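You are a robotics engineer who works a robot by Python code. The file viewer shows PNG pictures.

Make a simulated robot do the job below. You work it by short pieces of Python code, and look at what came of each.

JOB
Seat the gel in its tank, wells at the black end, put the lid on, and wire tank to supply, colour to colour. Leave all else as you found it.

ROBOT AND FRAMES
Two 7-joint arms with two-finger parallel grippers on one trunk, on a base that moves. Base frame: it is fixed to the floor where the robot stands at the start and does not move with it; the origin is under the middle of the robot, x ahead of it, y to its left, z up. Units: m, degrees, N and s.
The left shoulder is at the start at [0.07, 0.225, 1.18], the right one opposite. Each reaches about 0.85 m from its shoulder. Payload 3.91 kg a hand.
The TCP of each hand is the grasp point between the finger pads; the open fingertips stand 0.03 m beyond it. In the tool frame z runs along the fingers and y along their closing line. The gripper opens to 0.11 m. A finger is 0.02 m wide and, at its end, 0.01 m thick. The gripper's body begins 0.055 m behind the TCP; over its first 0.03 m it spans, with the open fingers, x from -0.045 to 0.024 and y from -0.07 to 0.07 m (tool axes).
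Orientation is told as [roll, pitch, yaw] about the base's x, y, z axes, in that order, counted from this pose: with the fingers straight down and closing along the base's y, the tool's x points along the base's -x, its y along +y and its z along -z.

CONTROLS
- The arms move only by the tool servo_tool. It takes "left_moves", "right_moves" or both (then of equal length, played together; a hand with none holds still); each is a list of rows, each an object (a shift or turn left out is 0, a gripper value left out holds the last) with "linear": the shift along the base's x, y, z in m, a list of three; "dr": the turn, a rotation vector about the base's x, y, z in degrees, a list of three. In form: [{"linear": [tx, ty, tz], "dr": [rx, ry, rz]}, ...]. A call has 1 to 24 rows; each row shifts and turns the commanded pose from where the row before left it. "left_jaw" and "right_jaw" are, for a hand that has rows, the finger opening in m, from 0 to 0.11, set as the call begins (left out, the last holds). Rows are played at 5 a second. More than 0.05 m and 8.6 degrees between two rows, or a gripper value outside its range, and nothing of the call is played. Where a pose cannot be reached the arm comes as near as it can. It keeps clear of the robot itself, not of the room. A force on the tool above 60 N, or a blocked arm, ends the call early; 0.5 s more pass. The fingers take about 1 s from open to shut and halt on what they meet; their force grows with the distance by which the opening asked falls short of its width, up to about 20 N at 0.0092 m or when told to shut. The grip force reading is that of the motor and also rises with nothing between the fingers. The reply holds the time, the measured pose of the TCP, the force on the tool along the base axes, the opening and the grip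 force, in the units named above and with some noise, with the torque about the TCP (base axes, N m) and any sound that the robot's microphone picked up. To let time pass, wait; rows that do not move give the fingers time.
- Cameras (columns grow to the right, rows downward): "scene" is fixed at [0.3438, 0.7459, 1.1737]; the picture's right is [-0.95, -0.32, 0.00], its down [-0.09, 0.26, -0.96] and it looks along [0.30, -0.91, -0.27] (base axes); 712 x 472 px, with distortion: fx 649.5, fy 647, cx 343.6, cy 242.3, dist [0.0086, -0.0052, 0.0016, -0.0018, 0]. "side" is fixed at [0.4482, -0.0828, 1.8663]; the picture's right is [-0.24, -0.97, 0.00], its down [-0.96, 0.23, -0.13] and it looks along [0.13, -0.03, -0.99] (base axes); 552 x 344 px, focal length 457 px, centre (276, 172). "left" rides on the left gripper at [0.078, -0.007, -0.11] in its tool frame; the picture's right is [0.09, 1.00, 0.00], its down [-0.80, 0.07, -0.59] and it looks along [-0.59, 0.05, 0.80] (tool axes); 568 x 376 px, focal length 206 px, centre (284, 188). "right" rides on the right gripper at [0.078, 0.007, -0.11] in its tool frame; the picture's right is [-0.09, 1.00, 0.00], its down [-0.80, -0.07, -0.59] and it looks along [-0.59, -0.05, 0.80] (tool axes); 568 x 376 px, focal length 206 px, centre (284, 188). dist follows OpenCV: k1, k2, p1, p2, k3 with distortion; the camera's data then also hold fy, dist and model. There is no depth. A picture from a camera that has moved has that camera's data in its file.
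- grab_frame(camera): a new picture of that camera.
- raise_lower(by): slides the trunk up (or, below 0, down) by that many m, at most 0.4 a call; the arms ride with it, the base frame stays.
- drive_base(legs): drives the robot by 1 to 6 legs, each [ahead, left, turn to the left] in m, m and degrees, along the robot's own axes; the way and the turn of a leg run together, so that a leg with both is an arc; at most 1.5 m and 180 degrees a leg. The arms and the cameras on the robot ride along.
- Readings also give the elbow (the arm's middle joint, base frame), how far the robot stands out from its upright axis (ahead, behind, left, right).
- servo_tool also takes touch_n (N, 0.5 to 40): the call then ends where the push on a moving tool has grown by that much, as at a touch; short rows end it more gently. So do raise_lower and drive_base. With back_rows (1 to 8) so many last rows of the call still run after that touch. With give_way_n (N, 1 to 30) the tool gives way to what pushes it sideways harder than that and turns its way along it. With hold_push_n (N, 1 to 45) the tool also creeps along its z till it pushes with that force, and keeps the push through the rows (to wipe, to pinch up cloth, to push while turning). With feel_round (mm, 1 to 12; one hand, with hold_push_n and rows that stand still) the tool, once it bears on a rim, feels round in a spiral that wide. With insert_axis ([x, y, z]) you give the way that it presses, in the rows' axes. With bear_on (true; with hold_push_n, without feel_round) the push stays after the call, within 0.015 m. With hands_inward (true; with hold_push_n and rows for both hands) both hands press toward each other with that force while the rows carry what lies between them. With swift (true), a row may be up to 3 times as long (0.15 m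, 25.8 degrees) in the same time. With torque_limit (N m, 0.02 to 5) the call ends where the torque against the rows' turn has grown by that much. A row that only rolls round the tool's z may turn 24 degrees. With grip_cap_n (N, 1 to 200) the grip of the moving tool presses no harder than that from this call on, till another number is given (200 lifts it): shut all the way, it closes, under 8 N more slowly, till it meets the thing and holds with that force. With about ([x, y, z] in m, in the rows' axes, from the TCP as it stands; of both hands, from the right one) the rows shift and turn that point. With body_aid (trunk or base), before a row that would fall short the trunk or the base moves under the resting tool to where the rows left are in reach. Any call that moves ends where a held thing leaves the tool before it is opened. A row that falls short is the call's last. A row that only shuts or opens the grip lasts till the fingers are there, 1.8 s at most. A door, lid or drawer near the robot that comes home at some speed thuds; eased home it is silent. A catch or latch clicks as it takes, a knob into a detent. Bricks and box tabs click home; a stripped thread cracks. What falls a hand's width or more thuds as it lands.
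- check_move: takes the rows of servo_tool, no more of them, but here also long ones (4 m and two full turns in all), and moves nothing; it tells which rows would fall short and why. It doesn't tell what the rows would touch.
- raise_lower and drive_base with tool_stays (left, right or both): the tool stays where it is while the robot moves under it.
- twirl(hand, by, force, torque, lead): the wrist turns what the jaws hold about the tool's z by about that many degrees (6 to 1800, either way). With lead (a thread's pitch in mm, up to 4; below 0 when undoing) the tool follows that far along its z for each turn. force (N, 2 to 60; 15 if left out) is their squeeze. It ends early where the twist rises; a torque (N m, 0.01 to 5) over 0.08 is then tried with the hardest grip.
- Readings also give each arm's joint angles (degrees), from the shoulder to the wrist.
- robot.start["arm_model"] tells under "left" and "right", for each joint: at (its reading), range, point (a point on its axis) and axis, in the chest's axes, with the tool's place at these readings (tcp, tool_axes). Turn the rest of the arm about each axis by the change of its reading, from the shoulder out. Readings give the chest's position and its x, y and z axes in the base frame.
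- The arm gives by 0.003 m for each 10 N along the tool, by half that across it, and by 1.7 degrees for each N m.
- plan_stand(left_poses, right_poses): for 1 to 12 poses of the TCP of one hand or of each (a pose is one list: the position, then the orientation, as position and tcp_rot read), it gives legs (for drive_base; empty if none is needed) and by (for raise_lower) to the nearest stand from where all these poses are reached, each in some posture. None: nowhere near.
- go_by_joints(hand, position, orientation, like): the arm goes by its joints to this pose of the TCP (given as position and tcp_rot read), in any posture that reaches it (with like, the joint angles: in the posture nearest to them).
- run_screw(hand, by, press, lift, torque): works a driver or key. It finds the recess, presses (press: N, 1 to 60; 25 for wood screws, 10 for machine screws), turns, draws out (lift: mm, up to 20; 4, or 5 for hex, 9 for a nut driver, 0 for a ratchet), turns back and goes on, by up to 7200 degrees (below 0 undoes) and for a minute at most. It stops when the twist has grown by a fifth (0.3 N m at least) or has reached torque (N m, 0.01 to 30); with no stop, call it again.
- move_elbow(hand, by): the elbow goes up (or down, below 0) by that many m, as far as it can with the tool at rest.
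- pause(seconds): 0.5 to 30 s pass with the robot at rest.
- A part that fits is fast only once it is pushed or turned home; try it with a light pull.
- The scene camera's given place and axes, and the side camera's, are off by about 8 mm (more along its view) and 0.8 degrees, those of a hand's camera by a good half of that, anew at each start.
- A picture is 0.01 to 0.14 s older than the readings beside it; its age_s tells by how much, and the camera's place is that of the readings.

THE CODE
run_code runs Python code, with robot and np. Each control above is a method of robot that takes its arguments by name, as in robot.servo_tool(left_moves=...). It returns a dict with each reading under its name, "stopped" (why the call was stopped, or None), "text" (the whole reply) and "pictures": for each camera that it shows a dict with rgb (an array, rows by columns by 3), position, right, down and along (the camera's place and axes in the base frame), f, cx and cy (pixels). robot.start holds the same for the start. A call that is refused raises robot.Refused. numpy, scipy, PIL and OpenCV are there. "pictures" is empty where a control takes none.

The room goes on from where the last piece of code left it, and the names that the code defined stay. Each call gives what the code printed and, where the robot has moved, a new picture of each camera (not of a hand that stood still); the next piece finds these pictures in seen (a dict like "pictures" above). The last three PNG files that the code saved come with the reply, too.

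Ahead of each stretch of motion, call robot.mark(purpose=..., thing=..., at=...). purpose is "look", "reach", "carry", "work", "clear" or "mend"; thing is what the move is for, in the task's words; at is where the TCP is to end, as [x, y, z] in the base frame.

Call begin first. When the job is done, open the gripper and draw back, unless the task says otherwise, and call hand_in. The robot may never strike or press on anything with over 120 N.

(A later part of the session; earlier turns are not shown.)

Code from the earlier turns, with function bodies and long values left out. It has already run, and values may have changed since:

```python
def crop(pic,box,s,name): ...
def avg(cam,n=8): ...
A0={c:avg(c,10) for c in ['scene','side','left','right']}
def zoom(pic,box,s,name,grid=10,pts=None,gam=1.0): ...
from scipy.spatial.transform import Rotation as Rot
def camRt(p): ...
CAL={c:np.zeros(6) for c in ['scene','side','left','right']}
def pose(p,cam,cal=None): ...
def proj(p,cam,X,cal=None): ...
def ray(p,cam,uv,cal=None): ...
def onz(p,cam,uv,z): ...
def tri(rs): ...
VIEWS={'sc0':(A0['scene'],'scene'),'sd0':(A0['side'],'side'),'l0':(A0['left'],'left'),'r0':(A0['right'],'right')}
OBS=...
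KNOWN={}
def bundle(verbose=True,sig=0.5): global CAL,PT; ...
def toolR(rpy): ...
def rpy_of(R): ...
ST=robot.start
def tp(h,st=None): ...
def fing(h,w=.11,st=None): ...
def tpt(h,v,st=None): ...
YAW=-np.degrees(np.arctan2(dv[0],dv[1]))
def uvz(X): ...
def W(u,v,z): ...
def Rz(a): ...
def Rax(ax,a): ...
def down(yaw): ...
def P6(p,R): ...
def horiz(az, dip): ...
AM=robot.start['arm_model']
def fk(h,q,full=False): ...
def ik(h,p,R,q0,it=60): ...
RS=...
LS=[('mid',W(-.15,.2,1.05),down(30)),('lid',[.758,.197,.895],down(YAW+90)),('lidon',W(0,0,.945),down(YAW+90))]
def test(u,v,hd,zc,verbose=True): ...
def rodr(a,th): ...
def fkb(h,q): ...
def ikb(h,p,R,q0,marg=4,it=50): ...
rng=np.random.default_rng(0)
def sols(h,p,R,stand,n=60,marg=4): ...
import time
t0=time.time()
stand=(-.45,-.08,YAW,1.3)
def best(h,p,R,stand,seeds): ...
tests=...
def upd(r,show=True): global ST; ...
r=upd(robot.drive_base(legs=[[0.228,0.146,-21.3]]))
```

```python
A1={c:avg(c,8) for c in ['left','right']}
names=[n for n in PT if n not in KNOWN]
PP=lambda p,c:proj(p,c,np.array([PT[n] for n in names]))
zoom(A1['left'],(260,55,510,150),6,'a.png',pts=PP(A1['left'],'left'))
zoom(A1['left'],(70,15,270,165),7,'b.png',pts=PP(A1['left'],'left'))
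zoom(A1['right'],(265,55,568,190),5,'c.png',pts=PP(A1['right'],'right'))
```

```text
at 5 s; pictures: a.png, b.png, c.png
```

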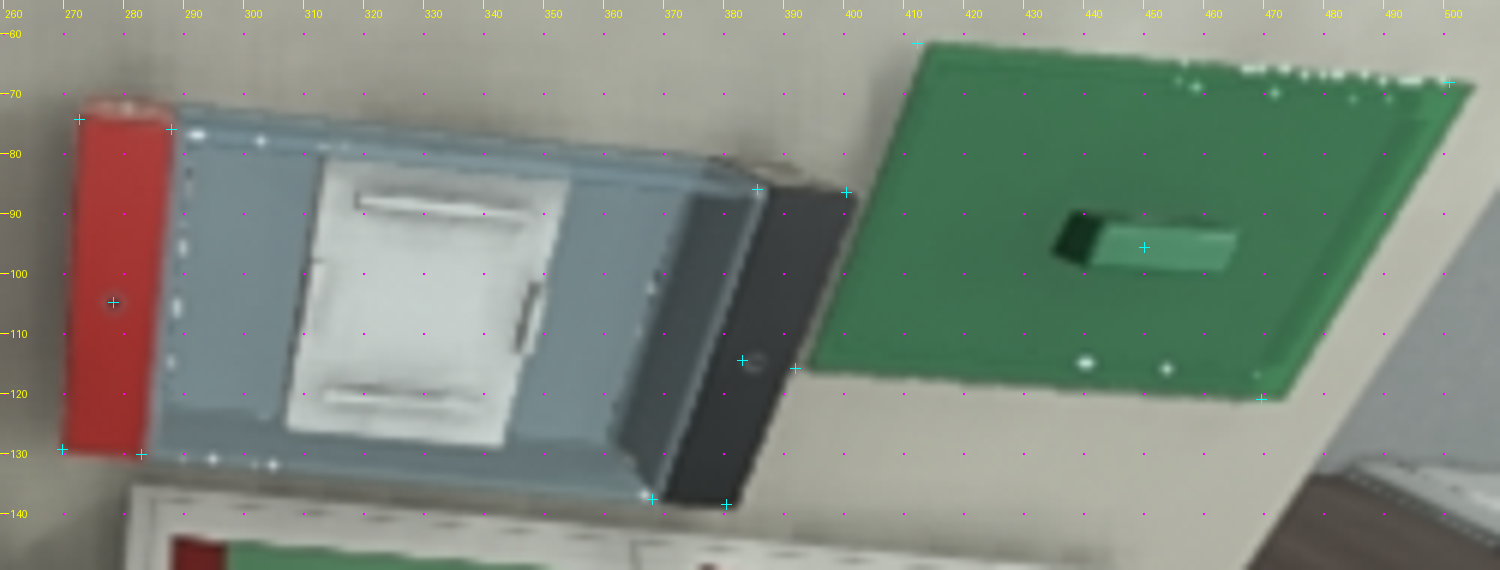

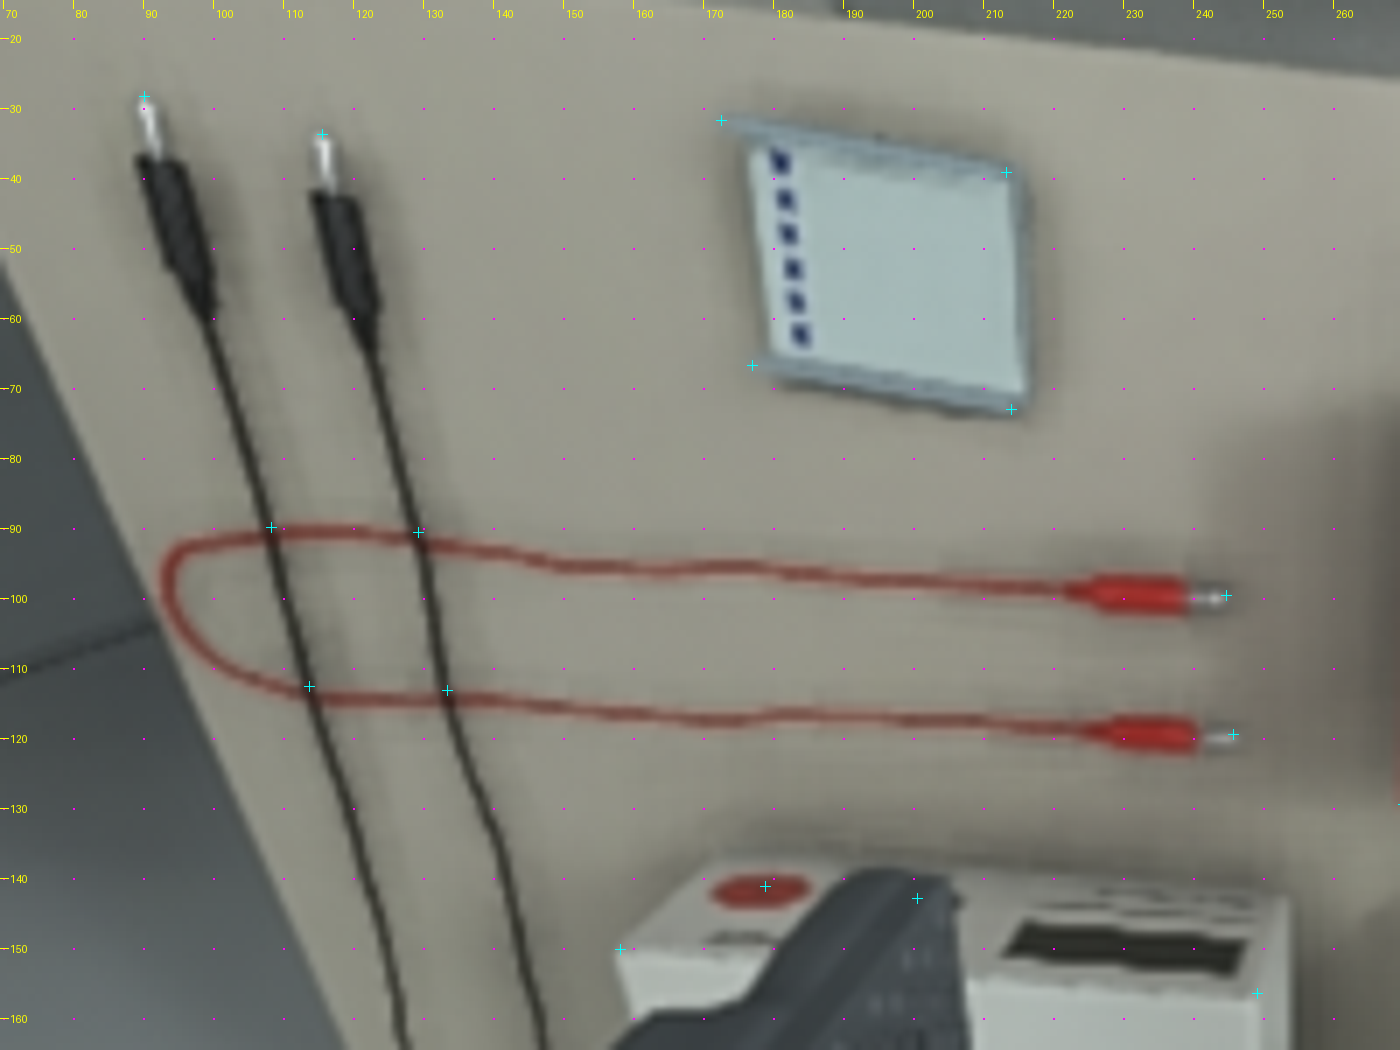

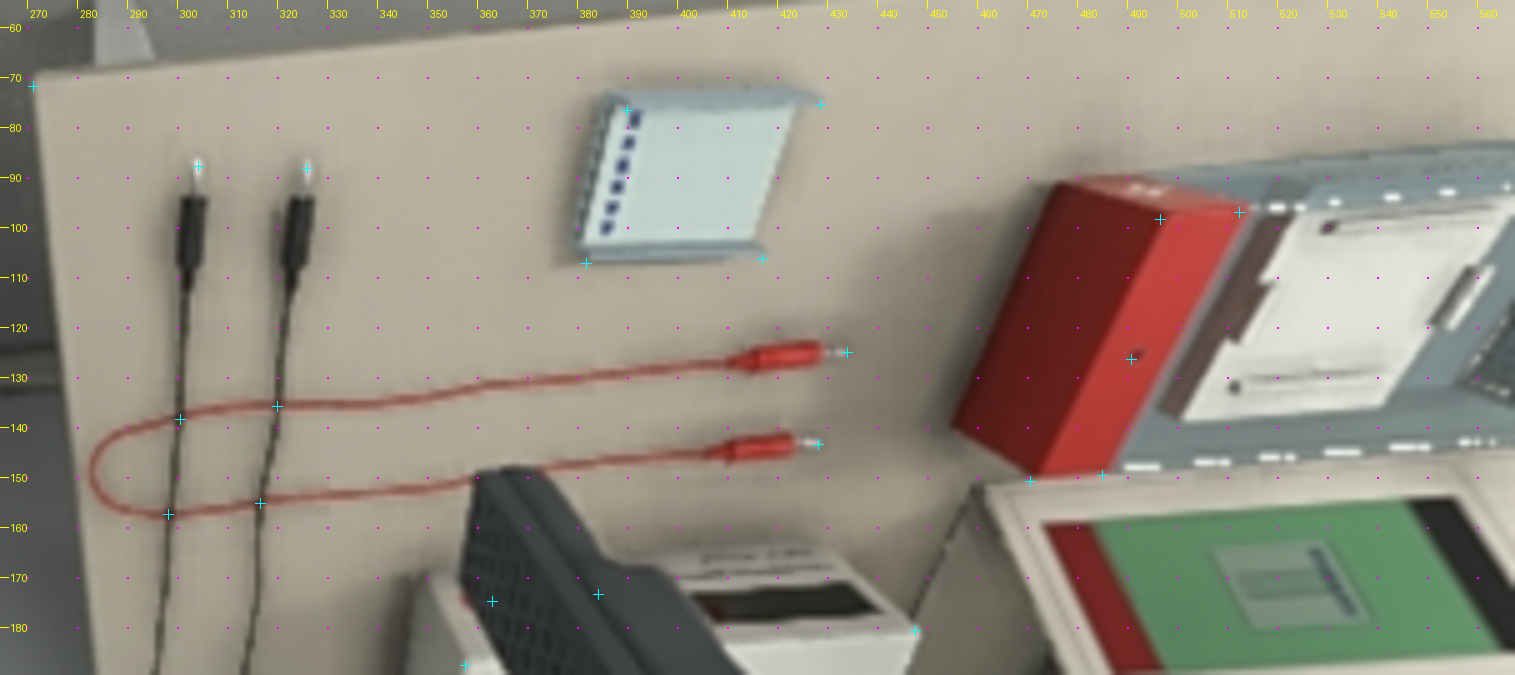

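```python
VIEWS['l1']=(A1['left'],'left');VIEWS['r1']=(A1['right'],'right')
OBS['l1']=dict(sockR=(278.4,104.7),sockB=(385.2,114.7),Rno=(273.3,74),Rni=(288.6,75.5),Rfo=(269.6,130),Rfi=(283.2,130.7),Bni=(387.3,85.5),Bno=(402.5,86.8),Bfi=(369.7,138),Bfo=(382.3,139.2),
 Lnr=(413.8,61.3),Lnl=(505.5,68.5),Lfr=(394,116),Lfl=(473.2,121.2),Lh=(453.2,95.7),Atip=(115.6,33.5),Btip=(90,28.3),An=(129.7,92),Bn=(108.4,91),Af=(133.6,114.3),Bf=(114,113.8),rn=(245,100),rf=(246,120),
 supR=(178.2,141.8),Sfr=(157.5,150.5),Sfl=(249.5,156.5),w1=(181,37.5),w6=(184,62.3),Pnr=(313.5,80.3),Pnb=(354.5,84.3),Pfb=(343.2,128.8),Pfr=(307,126),
 g_nr=(176.3,35.5),g_fr=(179.6,65),g_fl=(216,71),g_nl=(213.3,42))
OBS['r1']=dict(Atip=(326,87),Btip=(304,86.3),An=(320,135.4),Bn=(300.4,137.7),Af=(316.6,154.6),Bf=(298,157.3),rn=(434,124.6),rf=(428.5,142.8),sockR=(492,125.4),Rno=(498,96.5),Rni=(514.5,95.7),Rfo=(472,150),Rfi=(486,149.5),
 Sfl=(447.7,180.3),w1=(391.6,78.5),w6=(385.8,100),Pnr=(523.5,97.5),Pfr=(500.7,138.7),Pfb=(540.5,135.7),g_nl=(423.8,75.5),g_fl=(415,102.3),g_fr=(381,103.3),g_nr=(387.8,76.5))
OBS['sd0'].update(Pnr=(248.2,137.3),Pnb=(210.5,132.3),Pfb=(216.5,92.3),Pfr=(254.2,97.5),g_fl=(338.3,151.3),g_fr=(369.8,157),g_nl=(334.5,173.3),g_nr=(365.6,178.9))
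OBS['sc0'].update(Pnb=(283.2,301.5),g_fl=(404.8,263.3))
for v in('sd0','sc0','r0'): OBS[v].pop('Tnr',None)
D=bundle(False)
def report(ns=None):
    for c in CAL: print(c,(CAL[c][:3]*1000).round(1),np.degrees(CAL[c][3:]).round(2))
    for n in (ns or PT):
        if n not in KNOWN or ns: print(n,uvz(PT[n]),{v:np.round(D[v][n],1).tolist() for v in D if n in D[v] and np.abs(D[v][n]).max()>.7})
report()
print('ribs',[uvz(onz(A1['left'],'left',uv,.875)) for uv in [(319.5,87.7),(347,90.5),(313.5,120.3),(339,122.3),(349.5,101.5),(346.7,113)]])
print('ribs',[uvz(onz(A0['side'],'side',uv,.875)) for uv in [(220.8,100),(247.3,103.3),(216.7,128.8),(243,132.2),(214.8,107.3),(213.3,118.5)]])
zoom(A1['left'],(295,72,365,135),18,'a.png',gam=2)
zoom(A0['scene'],(235,262,330,315),14,'b.png',gam=1.5)
```

```text
scene [ 6.2 -3.5  4.6] [ 0.57 -0.69  0.08]
side [-1.7  2.5 -0.7] [-0.39  0.22 -0.13]
left [-1.2 -0.9  6.5] [-0.46 -0.04 -0.4 ]
right [-1.1 -2.7 -1.4] [-0.42  0.03 -0.4 ]
Af [ 0.0643 -0.4453  0.8563] {'sc0': [-1.2, 0.1]}
An [ 0.015  -0.4379  0.8556] {'sc0': [-1.5, -0.3], 'l1': [-0.0, -0.9]}
Atip [-0.0871 -0.4273  0.857 ] {}
Bf [ 0.0673 -0.4909  0.8559] {'sc0': [-1.3, -0.3], 'l1': [0.1, -0.7]}
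Bfi [0.0517 0.096  0.9126] {}
Bfo [0.0511 0.1238 0.9136] {}
Bn [ 0.0173 -0.4832  0.8559] {'l1': [0.1, -0.7]}
Bni [-0.0535  0.095   0.911 ] {}
Bno [-0.0548  0.1238  0.9117] {}
Btip [-0.0916 -0.4715  0.8568] {'sc0': [0.9, -0.4], 'r0': [-0.3, -0.9]}
Lfl [0.0076 0.3429 0.8662] {}
Lfr [0.0129 0.156  0.8655] {}
Lh [-0.0442  0.2488  0.887 ] {}
Lnl [-0.1002  0.3399  0.8648] {}
Lnr [-0.0942  0.153   0.8643] {}
Pfb [0.0486 0.0434 0.8772] {}
Pfr [ 0.0482 -0.0416  0.879 ] {}
Pnb [-0.0461  0.0412  0.8775] {'sd0': [0.2, 1.3], 'sc0': [-1.2, -0.2]}
Pnr [-0.0421 -0.042   0.8754] {'l1': [-0.1, 1.6], 'r1': [0.1, -2.3]}
Rfi [ 0.0525 -0.0954  0.9122] {}
Rfo [ 0.0528 -0.1239  0.9117] {}
Rni [-0.0533 -0.0949  0.91  ] {'r0': [0.9, -0.5]}
Rno [-0.0536 -0.124   0.9111] {'r1': [0.1, 0.8]}
Sbr [ 0.2757 -0.361   0.9401] {}
Sfl [ 0.1095 -0.1665  0.9366] {}
Sfr [ 0.1107 -0.3637  0.9385] {}
Tfr [ 0.2823 -0.532   0.8543] {}
g_fl [-0.0423 -0.2431  0.8619] {}
g_fr [-0.0469 -0.3142  0.864 ] {}
g_nl [-0.0922 -0.2417  0.8634] {}
g_nr [-0.0959 -0.3104  0.8632] {}
rf [ 0.0543 -0.1838  0.8588] {}
rn [ 0.0102 -0.1854  0.858 ] {'sd0': [0.8, -0.1]}
sockB [-0.0009  0.11    0.9134] {}
sockR [-0.0002 -0.1096  0.9127] {}
supB [ 0.1083 -0.2867  0.8924] {}
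supR [ 0.1086 -0.3377  0.892 ] {}
t_fl [-0.0396 -0.2432  0.8745] {}
t_fr [-0.0442 -0.3152  0.8743] {'l0': [-0.4, 1.0]}
t_nl [-0.0955 -0.2384  0.8745] {'sd0': [-0.0, -0.8]}
t_nr [-0.1001 -0.3108  0.8748] {}
w1 [-0.0926 -0.3023  0.8633] {}
w6 [-0.0524 -0.3049  0.8625] {}
ribs [array([-0.0324, -0.0275,  0.875 ]), array([-0.0322,  0.031 ,  0.875 ]), array([ 0.0361, -0.028 ,  0.875 ]), array([0.0354, 0.0311, 0.875 ]), array([-0.0112,  0.0424,  0.875 ]), array([0.0133, 0.043 , 0.875 ])]
ribs [array([0.0327, 0.0313, 0.875 ]), array([ 0.0336, -0.0282,  0.875 ]), array([-0.0331,  0.0302,  0.875 ]), array([-0.0325, -0.0285,  0.875 ]), array([0.0144, 0.0419, 0.875 ]), array([-0.0112,  0.0412,  0.875 ])]
at 5 s; pictures: a.png, b.png
```

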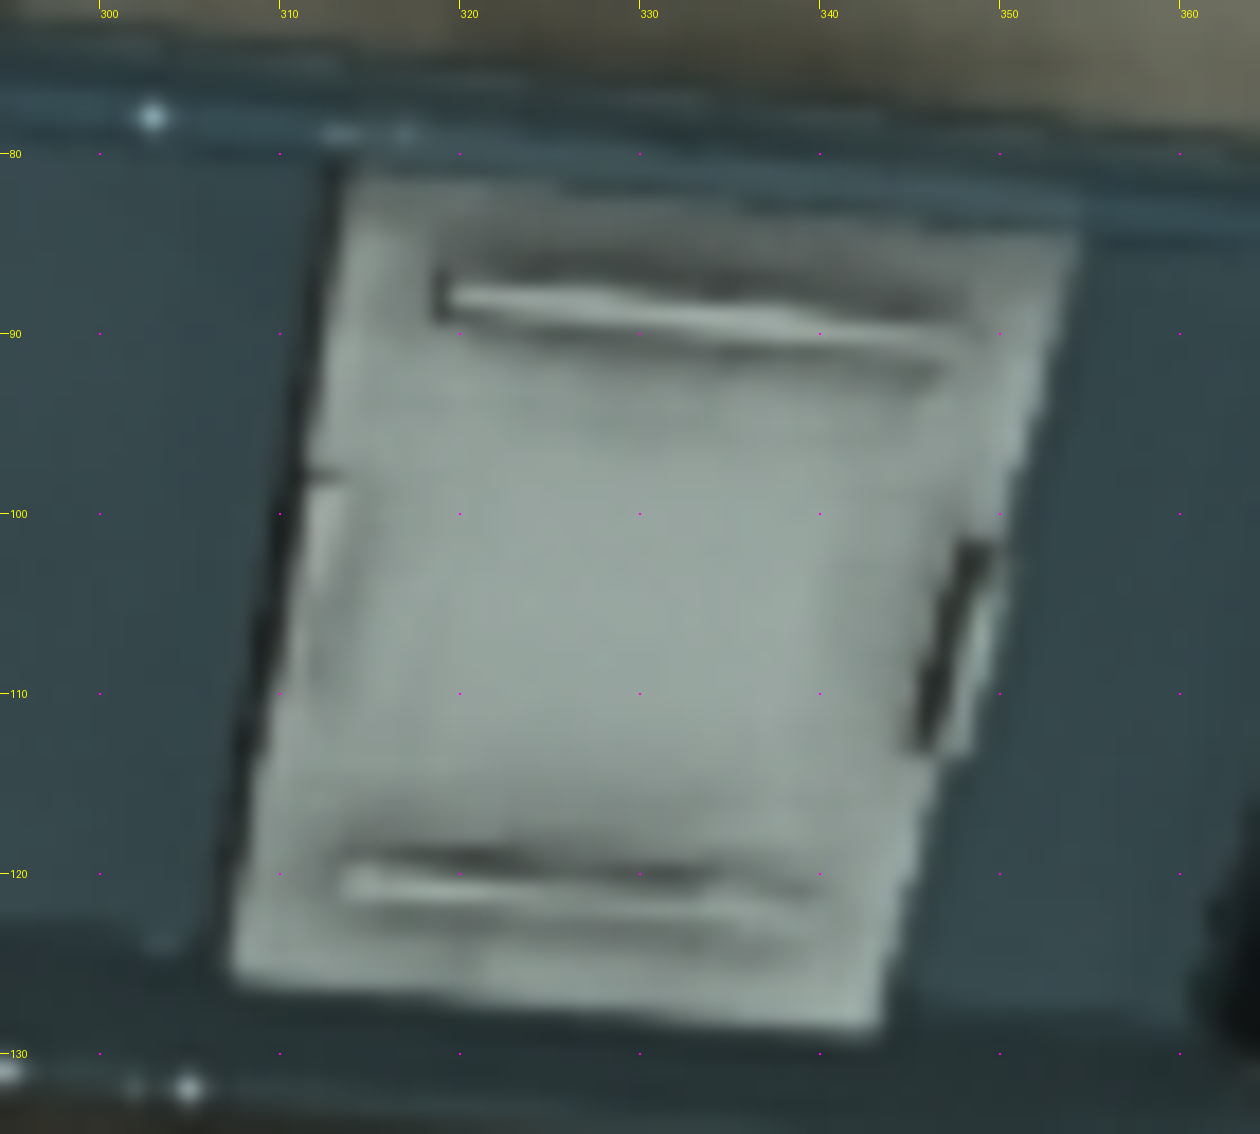

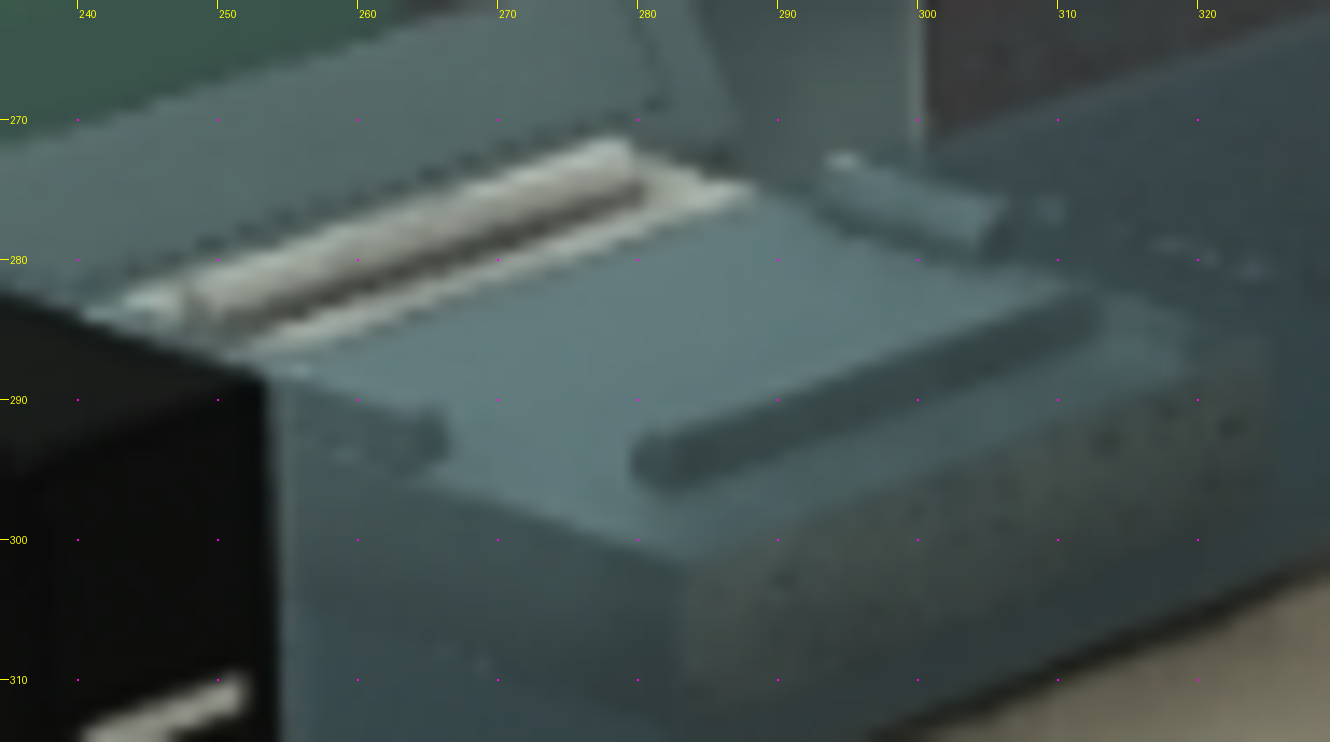

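```python
from scipy.interpolate import PchipInterpolator, CubicSpline
def chest(st=None):
    st=st or ST
    return np.array(st['chest position']),np.array(st['chest axes']).T
def fkw(h,q):
    c,C=chest(); P,R,pts,_=fk(h,q,True); return C@P+c,C@R,pts@C.T+c
def bestw(h,p,R,seed,n=60,sd=18):
    c,C=chest(); rg=np.array(AM[h]['range'])
    q,e=ikb(h,C.T@(np.array(p)-c),C.T@R,np.array(seed)+rng.normal(0,sd,(n,7)),3,30)
    q=q[(e<1e-3)&(q[:,2]<0)]
    m=np.minimum(q-rg[:,0],rg[:,1]-q).min(1); return q[m.argmax()],m.max()
def rows_for(h,wps,n=None,step=.035,astep=7.,start=None):
    p0,Rr=start or tp(h)
    ps=[p0]+[np.array(w[0],float) for w in wps]; Rs=[Rr]+[w[1] for w in wps]
    rv=[Rot.from_matrix(Rs[i+1]@Rs[i].T).as_rotvec() for i in range(len(wps))]
    L=np.array([max(np.linalg.norm(ps[i+1]-ps[i])/step,np.degrees(np.linalg.norm(rv[i]))/astep,1e-3) for i in range(len(wps))])
    s=np.r_[0,np.cumsum(L)]
    f=PchipInterpolator(s,np.array([uvz(p) for p in ps])) 
    N=n or max(1,int(np.ceil(s[-1]))+(1 if s[-1]>3 else 0))
    w=np.ones(N)
    if N>3: w[0]=w[-1]=.5
    ss=np.cumsum(w)/w.sum()*s[-1]
    rows=[];pp,RR=p0,Rr
    for x in ss:
        i=min(np.searchsorted(s,x,'left')-1,len(wps)-1); i=max(i,0)
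        p=W(*f(x)); R=Rot.from_rotvec(rv[i]*(x-s[i])/L[i]).as_matrix()@Rs[i]
        rows.append(dict(linear=(p-pp).tolist(),dr=np.degrees(Rot.from_matrix(R@RR.T).as_rotvec()).tolist())); pp,RR=p,R
    return rows
def brief(r,hs=('left','right')):
    print('t',r['clock'],'stopped:',r['stopped'])
    for h in hs:
        print(h,'uvz',uvz(r[h+'_position']),'rot',r[h+'_tcp_rot'],'F',r[h+'_ft_force'],'T',r[h+'_wrist_torque'],'w',r[h+'_width'],'g',r[h+'_grip_force'],'q',r[h+'_joint angles'])
    keys=tuple(k+':' for k in robot.start.keys())
    ex=[l for l in r['text'].split('\n') if not l.startswith(keys)]
    if ex: print(ex)
def go(h,wps,jaw=None,n=None,step=.035,astep=7.,still=0,show=True,**kw):
    rows=rows_for(h,wps,n,step,astep)+[dict(linear=[0,0,0])]*still
    a={h+'_moves':rows}
    if jaw is not None: a[h+'_jaw']=jaw
    r=upd(robot.servo_tool(**a,**kw),False)
    if show: brief(r,(h,))
    return r
def chk(h,wps,**k):
    rows=rows_for(h,wps,**k); print(len(rows),robot.check_move(**{h+'_moves':rows})['text'])
TRAY=(-0.0698,-0.2769); TY=YAW-3.7
pre=W(*TRAY,.975)
qg,m=bestw('right',pre,down(TY+90),[92,46,-123,113,-60,-10,67]); print(qg,m)
q0=np.array(ST['right_joint angles'])
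for s in np.linspace(0,1,9):
    P_,R_,pts=fkw('right',q0+(qg-q0)*s); print(uvz(P_),rpy_of(R_).round(),pts[3])
chk('right',[(pre,down(TY+90))])
chk('left',[(W(-.05,.255,1.06),down(YAW+91))])
```

```text
[ 106.7045   52.5654 -127.0221  114.3972  -64.3805   -0.2499   61.8873] 19.619468193725538
[-0.1013 -0.5095  1.2028] [ -0.  -0. -22.] [ 0.1523 -0.3807  1.4752]
[-0.1221 -0.5221  1.1515] [  6.  -2. -21.] [ 0.1196 -0.3919  1.4313]
[-0.1266 -0.5007  1.0951] [ 12.  -4. -15.] [ 0.1088 -0.4034  1.3829]
[-0.1175 -0.4531  1.0463] [17. -6. -7.] [ 0.1199 -0.415   1.3387]
[-0.103  -0.3914  1.0119] [ 19. -10.   5.] [ 0.1496 -0.4254  1.3061]
[-0.091  -0.3302  0.9913] [ 18. -13.  19.] [ 0.1922 -0.4331  1.2911]
[-0.0843 -0.2839  0.9799] [ 13. -13.  35.] [ 0.2401 -0.4358  1.2962]
[-0.0794 -0.2639  0.9738] [ 6. -9. 51.] [ 0.2857 -0.4317  1.3213]
[-0.0698 -0.2769  0.975 ] [-0.  0. 65.] [ 0.3221 -0.4191  1.3633]
14 every row is in reach
15 every row is in reach
at 5 s; pictures: scene, side
```

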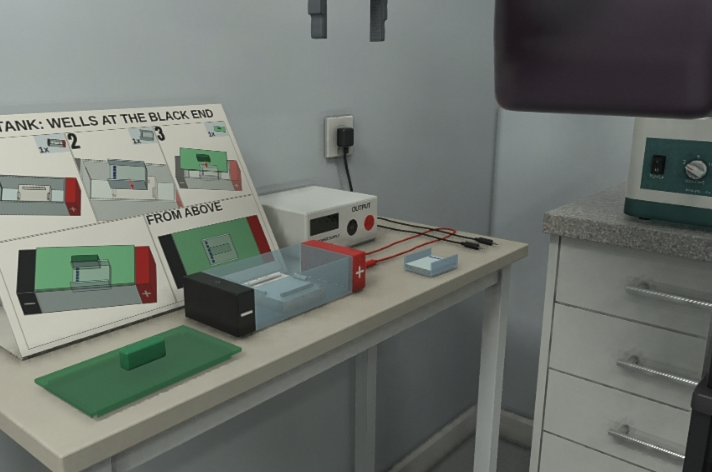

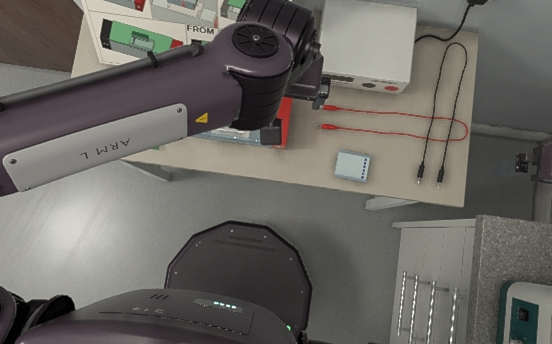

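```python
robot.mark(purpose='reach',thing='lid',at=W(-.044,.249,.898).tolist())
r=go('left',[(W(-.05,.255,1.06),down(YAW+91))],jaw=0.045)
robot.mark(purpose='reach',thing='gel tray',at=W(*TRAY,.891).tolist())
r=upd(robot.go_by_joints(hand='right',position=pre.tolist(),orientation=[0,0,TY+90],like=qg.tolist()),False); brief(r)
```

```text
t 8.4 stopped: None
left uvz [-0.0538  0.2544  1.0612] rot [-0.3, -0.2, 69.2] F [-0.3, -0.7, -0.7] T [0.0, 0.02, -0.02] w 0.0449 g 0.1 q [125.3, 58.1, -132.9, 115.8, -71.4, 10.5, -126.2]
["left joints allow a turn about the tool's z of: [40.0, -300.0]"]
t 13.2 stopped: None
left uvz [-0.0516  0.2553  1.0595] rot [-0.3, -0.1, 69.1] F [-0.7, 0.2, -0.6] T [0.02, -0.02, 0.01] w 0.0449 g 0.0 q [125.2, 58.2, -132.7, 115.8, -71.6, 10.5, -126.3]
right uvz [-0.07   -0.2788  0.976 ] rot [0.0, 0.0, 64.6] F [-0.1, -0.1, -1.1] T [0.04, 0.01, 0.02] w 0.1102 g 0.1 q [102.7, 54.6, -122.0, 114.6, -67.3, -2.2, 61.1]
at 13 s; pictures: scene, right, left, side
```

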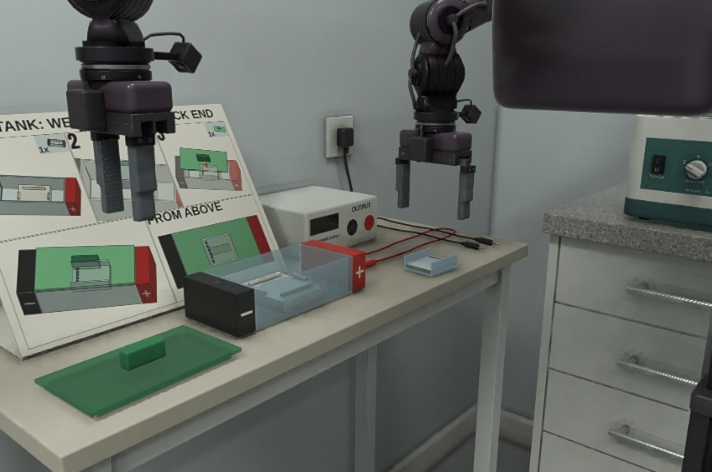

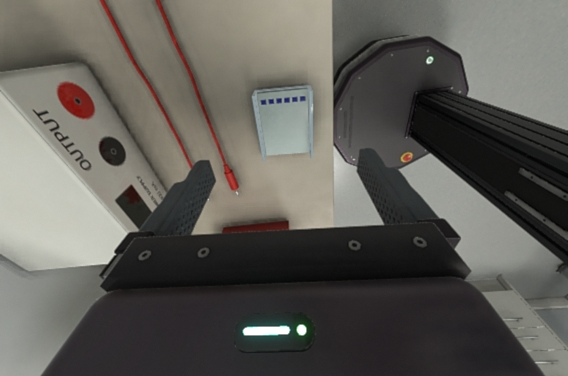

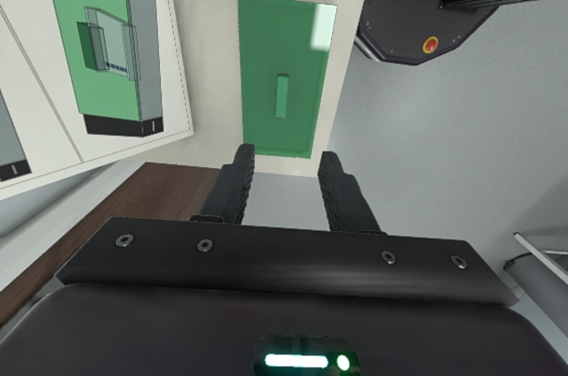

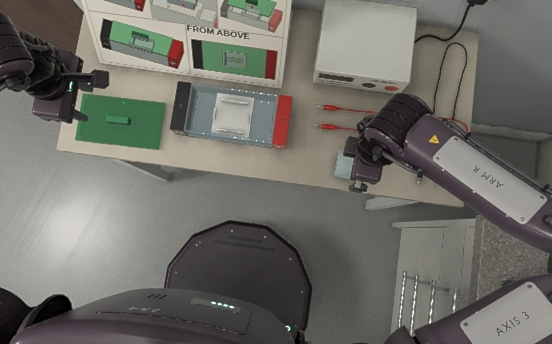

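```python
A2={c:avg(c,8) for c in ['left','right','scene']}
S2=robot.grab_frame(camera='right'); print(S2['text'])
names=[n for n in PT if n not in KNOWN]
zoom(A2['right'],(205,75,330,205),9,'a.png',pts=PP(A2['right'],'right'))
zoom(A2['right'],(40,65,160,185),9,'b.png',pts=PP(A2['right'],'right'),gam=.6)
zoom(A2['left'],(220,0,350,175),7,'c.png',pts=PP(A2['left'],'left'))
```

```text
taken
at 13 s; pictures: a.png, b.png, c.png
```

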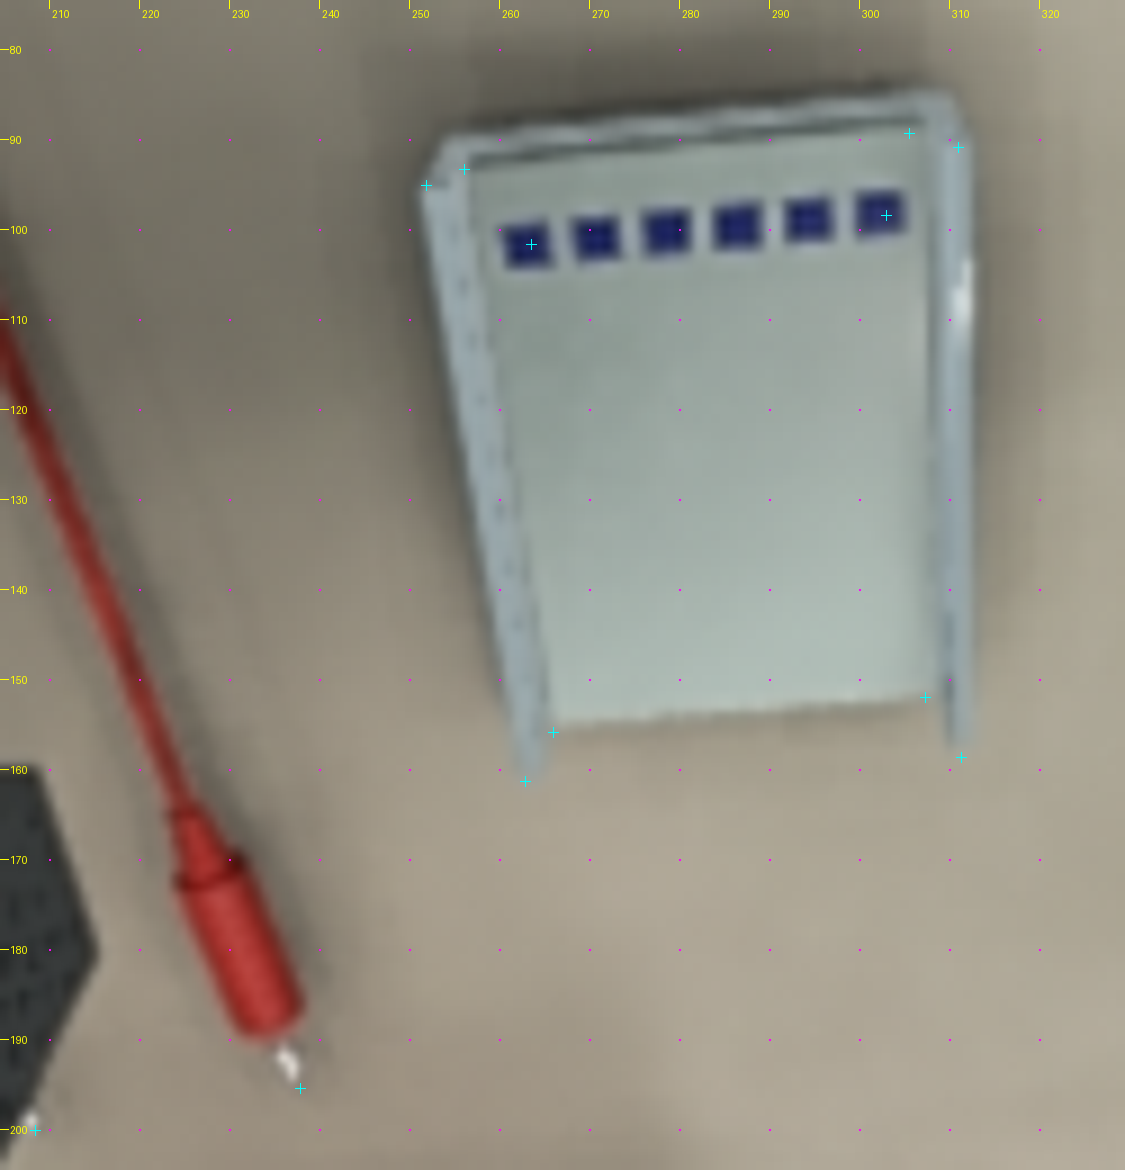

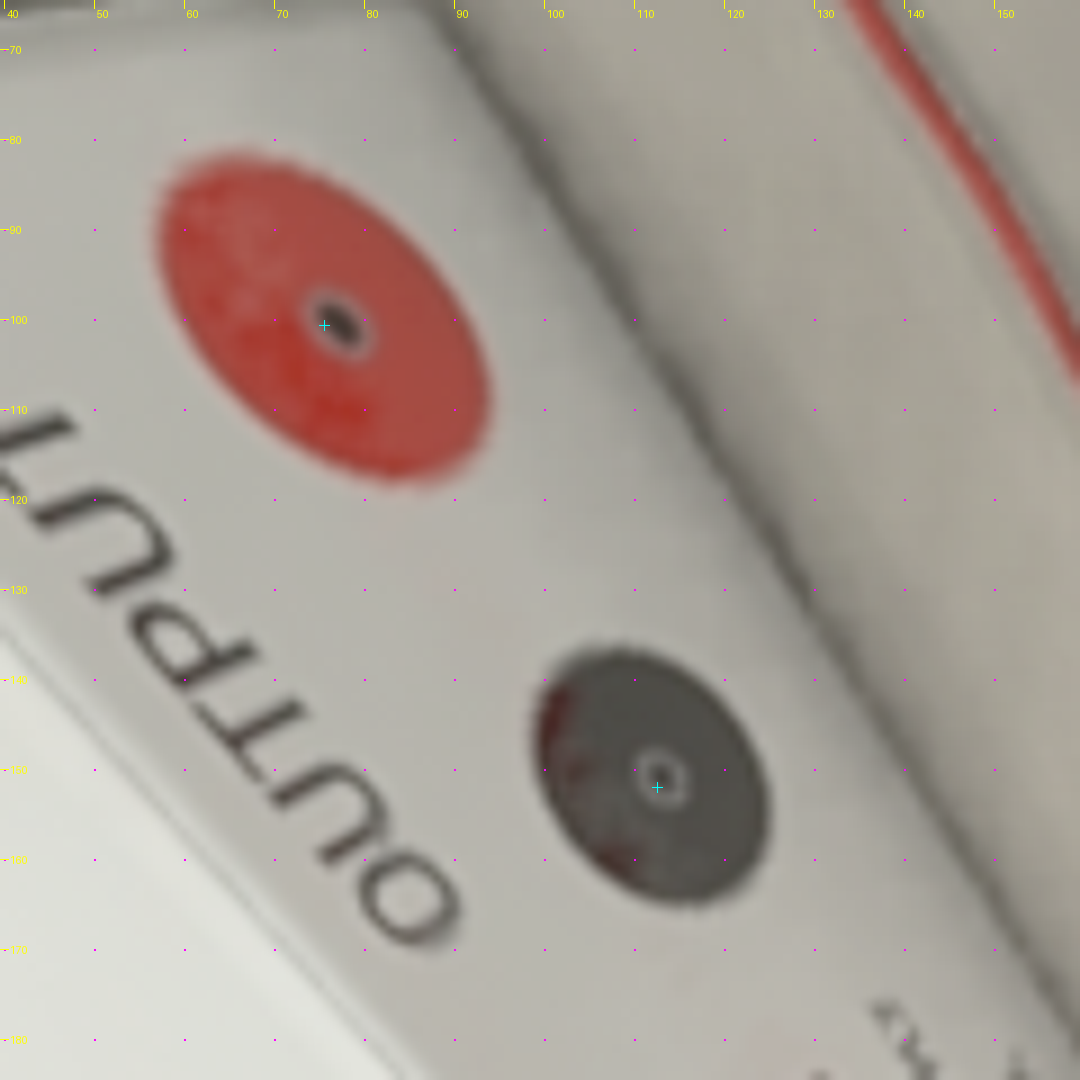

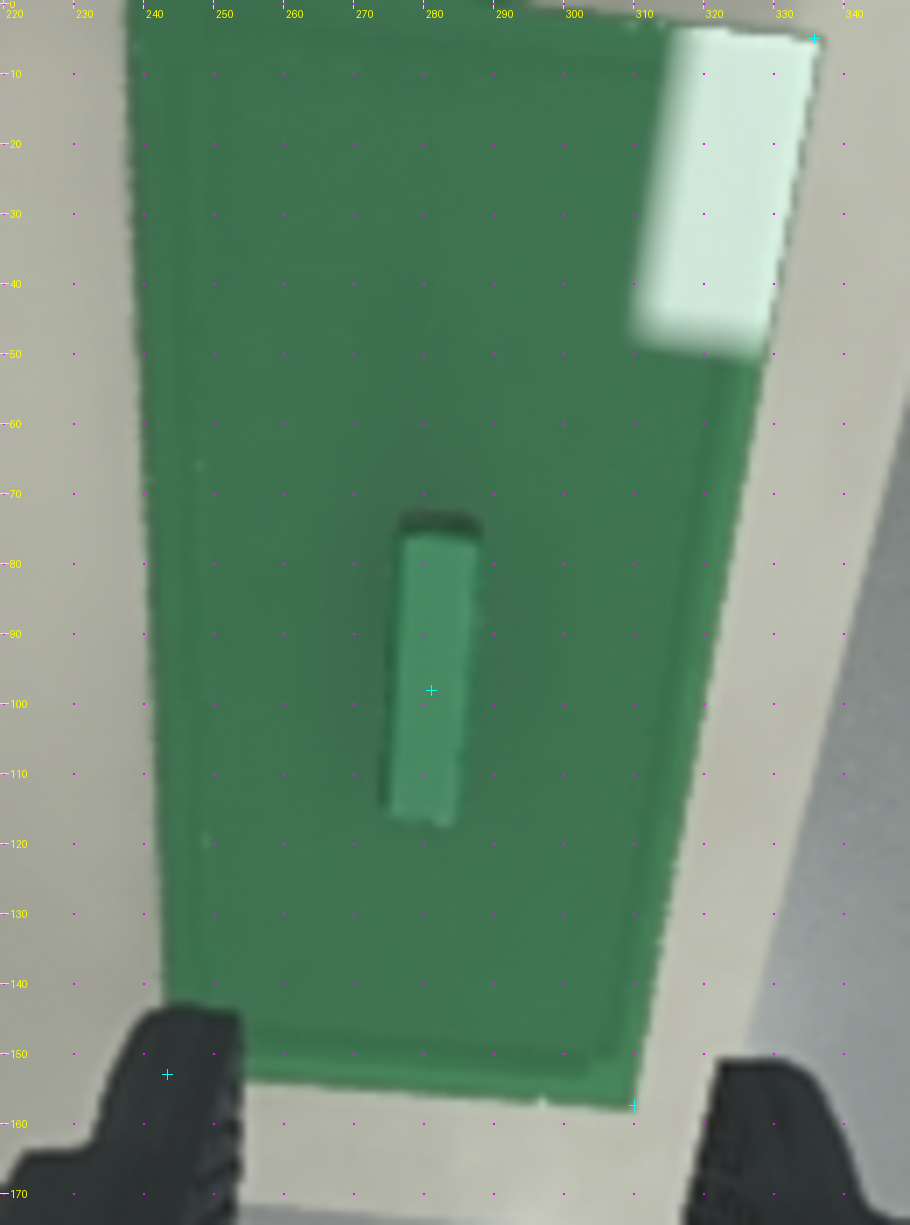

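```python
VIEWS['l2']=(A2['left'],'left');VIEWS['r2']=(A2['right'],'right')
OBS['r2']=dict(w6=(263.1,101.7),w1=(302.2,98.1),g_fr=(256.6,93.3),g_nr=(307.2,88.7),g_fl=(265.8,155),g_nl=(308.5,152),t_fr=(252.3,95.5),t_fl=(263,161.2),t_nl=(311.2,157.7),t_nr=(311,90.5),supR=(77.1,100.5),supB=(112.8,150.9),rn=(237.3,194.8))
OBS['l2']=dict(Lnr=(337,4.8),Lnl=(310.2,158),Lh=(281,97.8))
D=bundle(False); report(['w1','w6','g_fr','g_nr','g_fl','g_nl','t_fr','t_nr','t_fl','t_nl','supR','supB','sockR','sockB','rn','rf','Atip','Btip','Lh','Lnr','Lnl','Lfr','Lfl','Pfb','Pfr'])
zt=.8743
c=[uvz(onz(A2['right'],'right',uv,zt)) for uv in[(251.2,95.6),(312.5,90.3),(312.3,157.7),(262,161.2)]];print(np.array(c),np.mean(c,0))
c=[uvz(onz(A2['right'],'right',uv,.863)) for uv in[(256.6,93.3),(307.2,88.7),(308.5,152),(265.8,155)]];print(np.array(c),np.mean(c,0))
c=[uvz(onz(A2['right'],'right',uv,.858)) for uv in[(237.3,194.8),(234.6,187.6),(227.8,170.8),(224.8,164.5),(226.2,179.5),(235,177.5)]];print(np.array(c))
zoom(A2['scene'],(385,150,485,225),12,'a.png',pts=proj(A2['scene'],'scene',fing('right')))
zoom(A2['scene'],(85,130,175,230),10,'b.png',pts=proj(A2['scene'],'scene',fing('left',.045)))
```

```text
scene [ 6.2 -3.9  4.8] [ 0.53 -0.68  0.02]
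side [-1.3  2.4 -0.6] [-0.42  0.21 -0.14]
left [-1.2 -0.9  6.7] [-0.41 -0.05 -0.42]
right [-0.9 -2.5 -1.4] [-0.39 -0.01 -0.43]
w1 [-0.0923 -0.3026  0.8627] {}
w6 [-0.0522 -0.3051  0.8626] {}
g_fr [-0.0472 -0.3142  0.8641] {}
g_nr [-0.0969 -0.3107  0.8633] {'l1': [-0.2, -1.1]}
g_fl [-0.0423 -0.2436  0.8613] {}
g_nl [-0.0929 -0.2419  0.8638] {'l1': [0.2, -1.0]}
t_fr [-0.0445 -0.315   0.8745] {'l0': [-0.3, 1.1]}
t_nr [-0.1001 -0.311   0.8745] {}
t_fl [-0.0397 -0.2433  0.8744] {}
t_nl [-0.0955 -0.239   0.8742] {'sd0': [0.2, -0.8]}
supR [ 0.1081 -0.3375  0.8916] {}
supB [ 0.1084 -0.2873  0.8916] {}
sockR [-0.0003 -0.1098  0.9124] {}
sockB [-0.0011  0.1099  0.9131] {}
rn [ 0.0106 -0.1857  0.8572] {'sd0': [0.8, -0.3]}
rf [ 0.0542 -0.184   0.8584] {}
Atip [-0.0872 -0.4275  0.8569] {}
Btip [-0.0917 -0.4717  0.8568] {'sc0': [0.9, -0.5], 'r0': [-0.3, -1.0]}
Lh [-0.0442  0.2485  0.8866] {}
Lnr [-0.0948  0.1527  0.8643] {}
Lnl [-0.1005  0.3398  0.8647] {'sc0': [-0.8, -0.3]}
Lfr [0.0127 0.1558 0.8652] {}
Lfl [0.0073 0.3427 0.8659] {}
Pfb [0.0485 0.0433 0.8766] {}
Pfr [ 0.048  -0.0417  0.8784] {}
[[-0.0434 -0.315   0.8743]
 [-0.1015 -0.311   0.8743]
 [-0.0966 -0.2394  0.8743]
 [-0.0385 -0.2434  0.8743]] [-0.07   -0.2772  0.8743]
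[[-0.0472 -0.314   0.863 ]
 [-0.0975 -0.3107  0.863 ]
 [-0.0935 -0.2413  0.863 ]
 [-0.0424 -0.2449  0.863 ]] [-0.0702 -0.2777  0.863 ]
[[ 0.0109 -0.1866  0.858 ]
 [ 0.011  -0.1995  0.858 ]
 [ 0.0118 -0.2271  0.858 ]
 [ 0.0126 -0.2368  0.858 ]
 [ 0.0181 -0.2142  0.858 ]
 [ 0.0056 -0.2156  0.858 ]]
at 13 s; pictures: a.png, b.png
```

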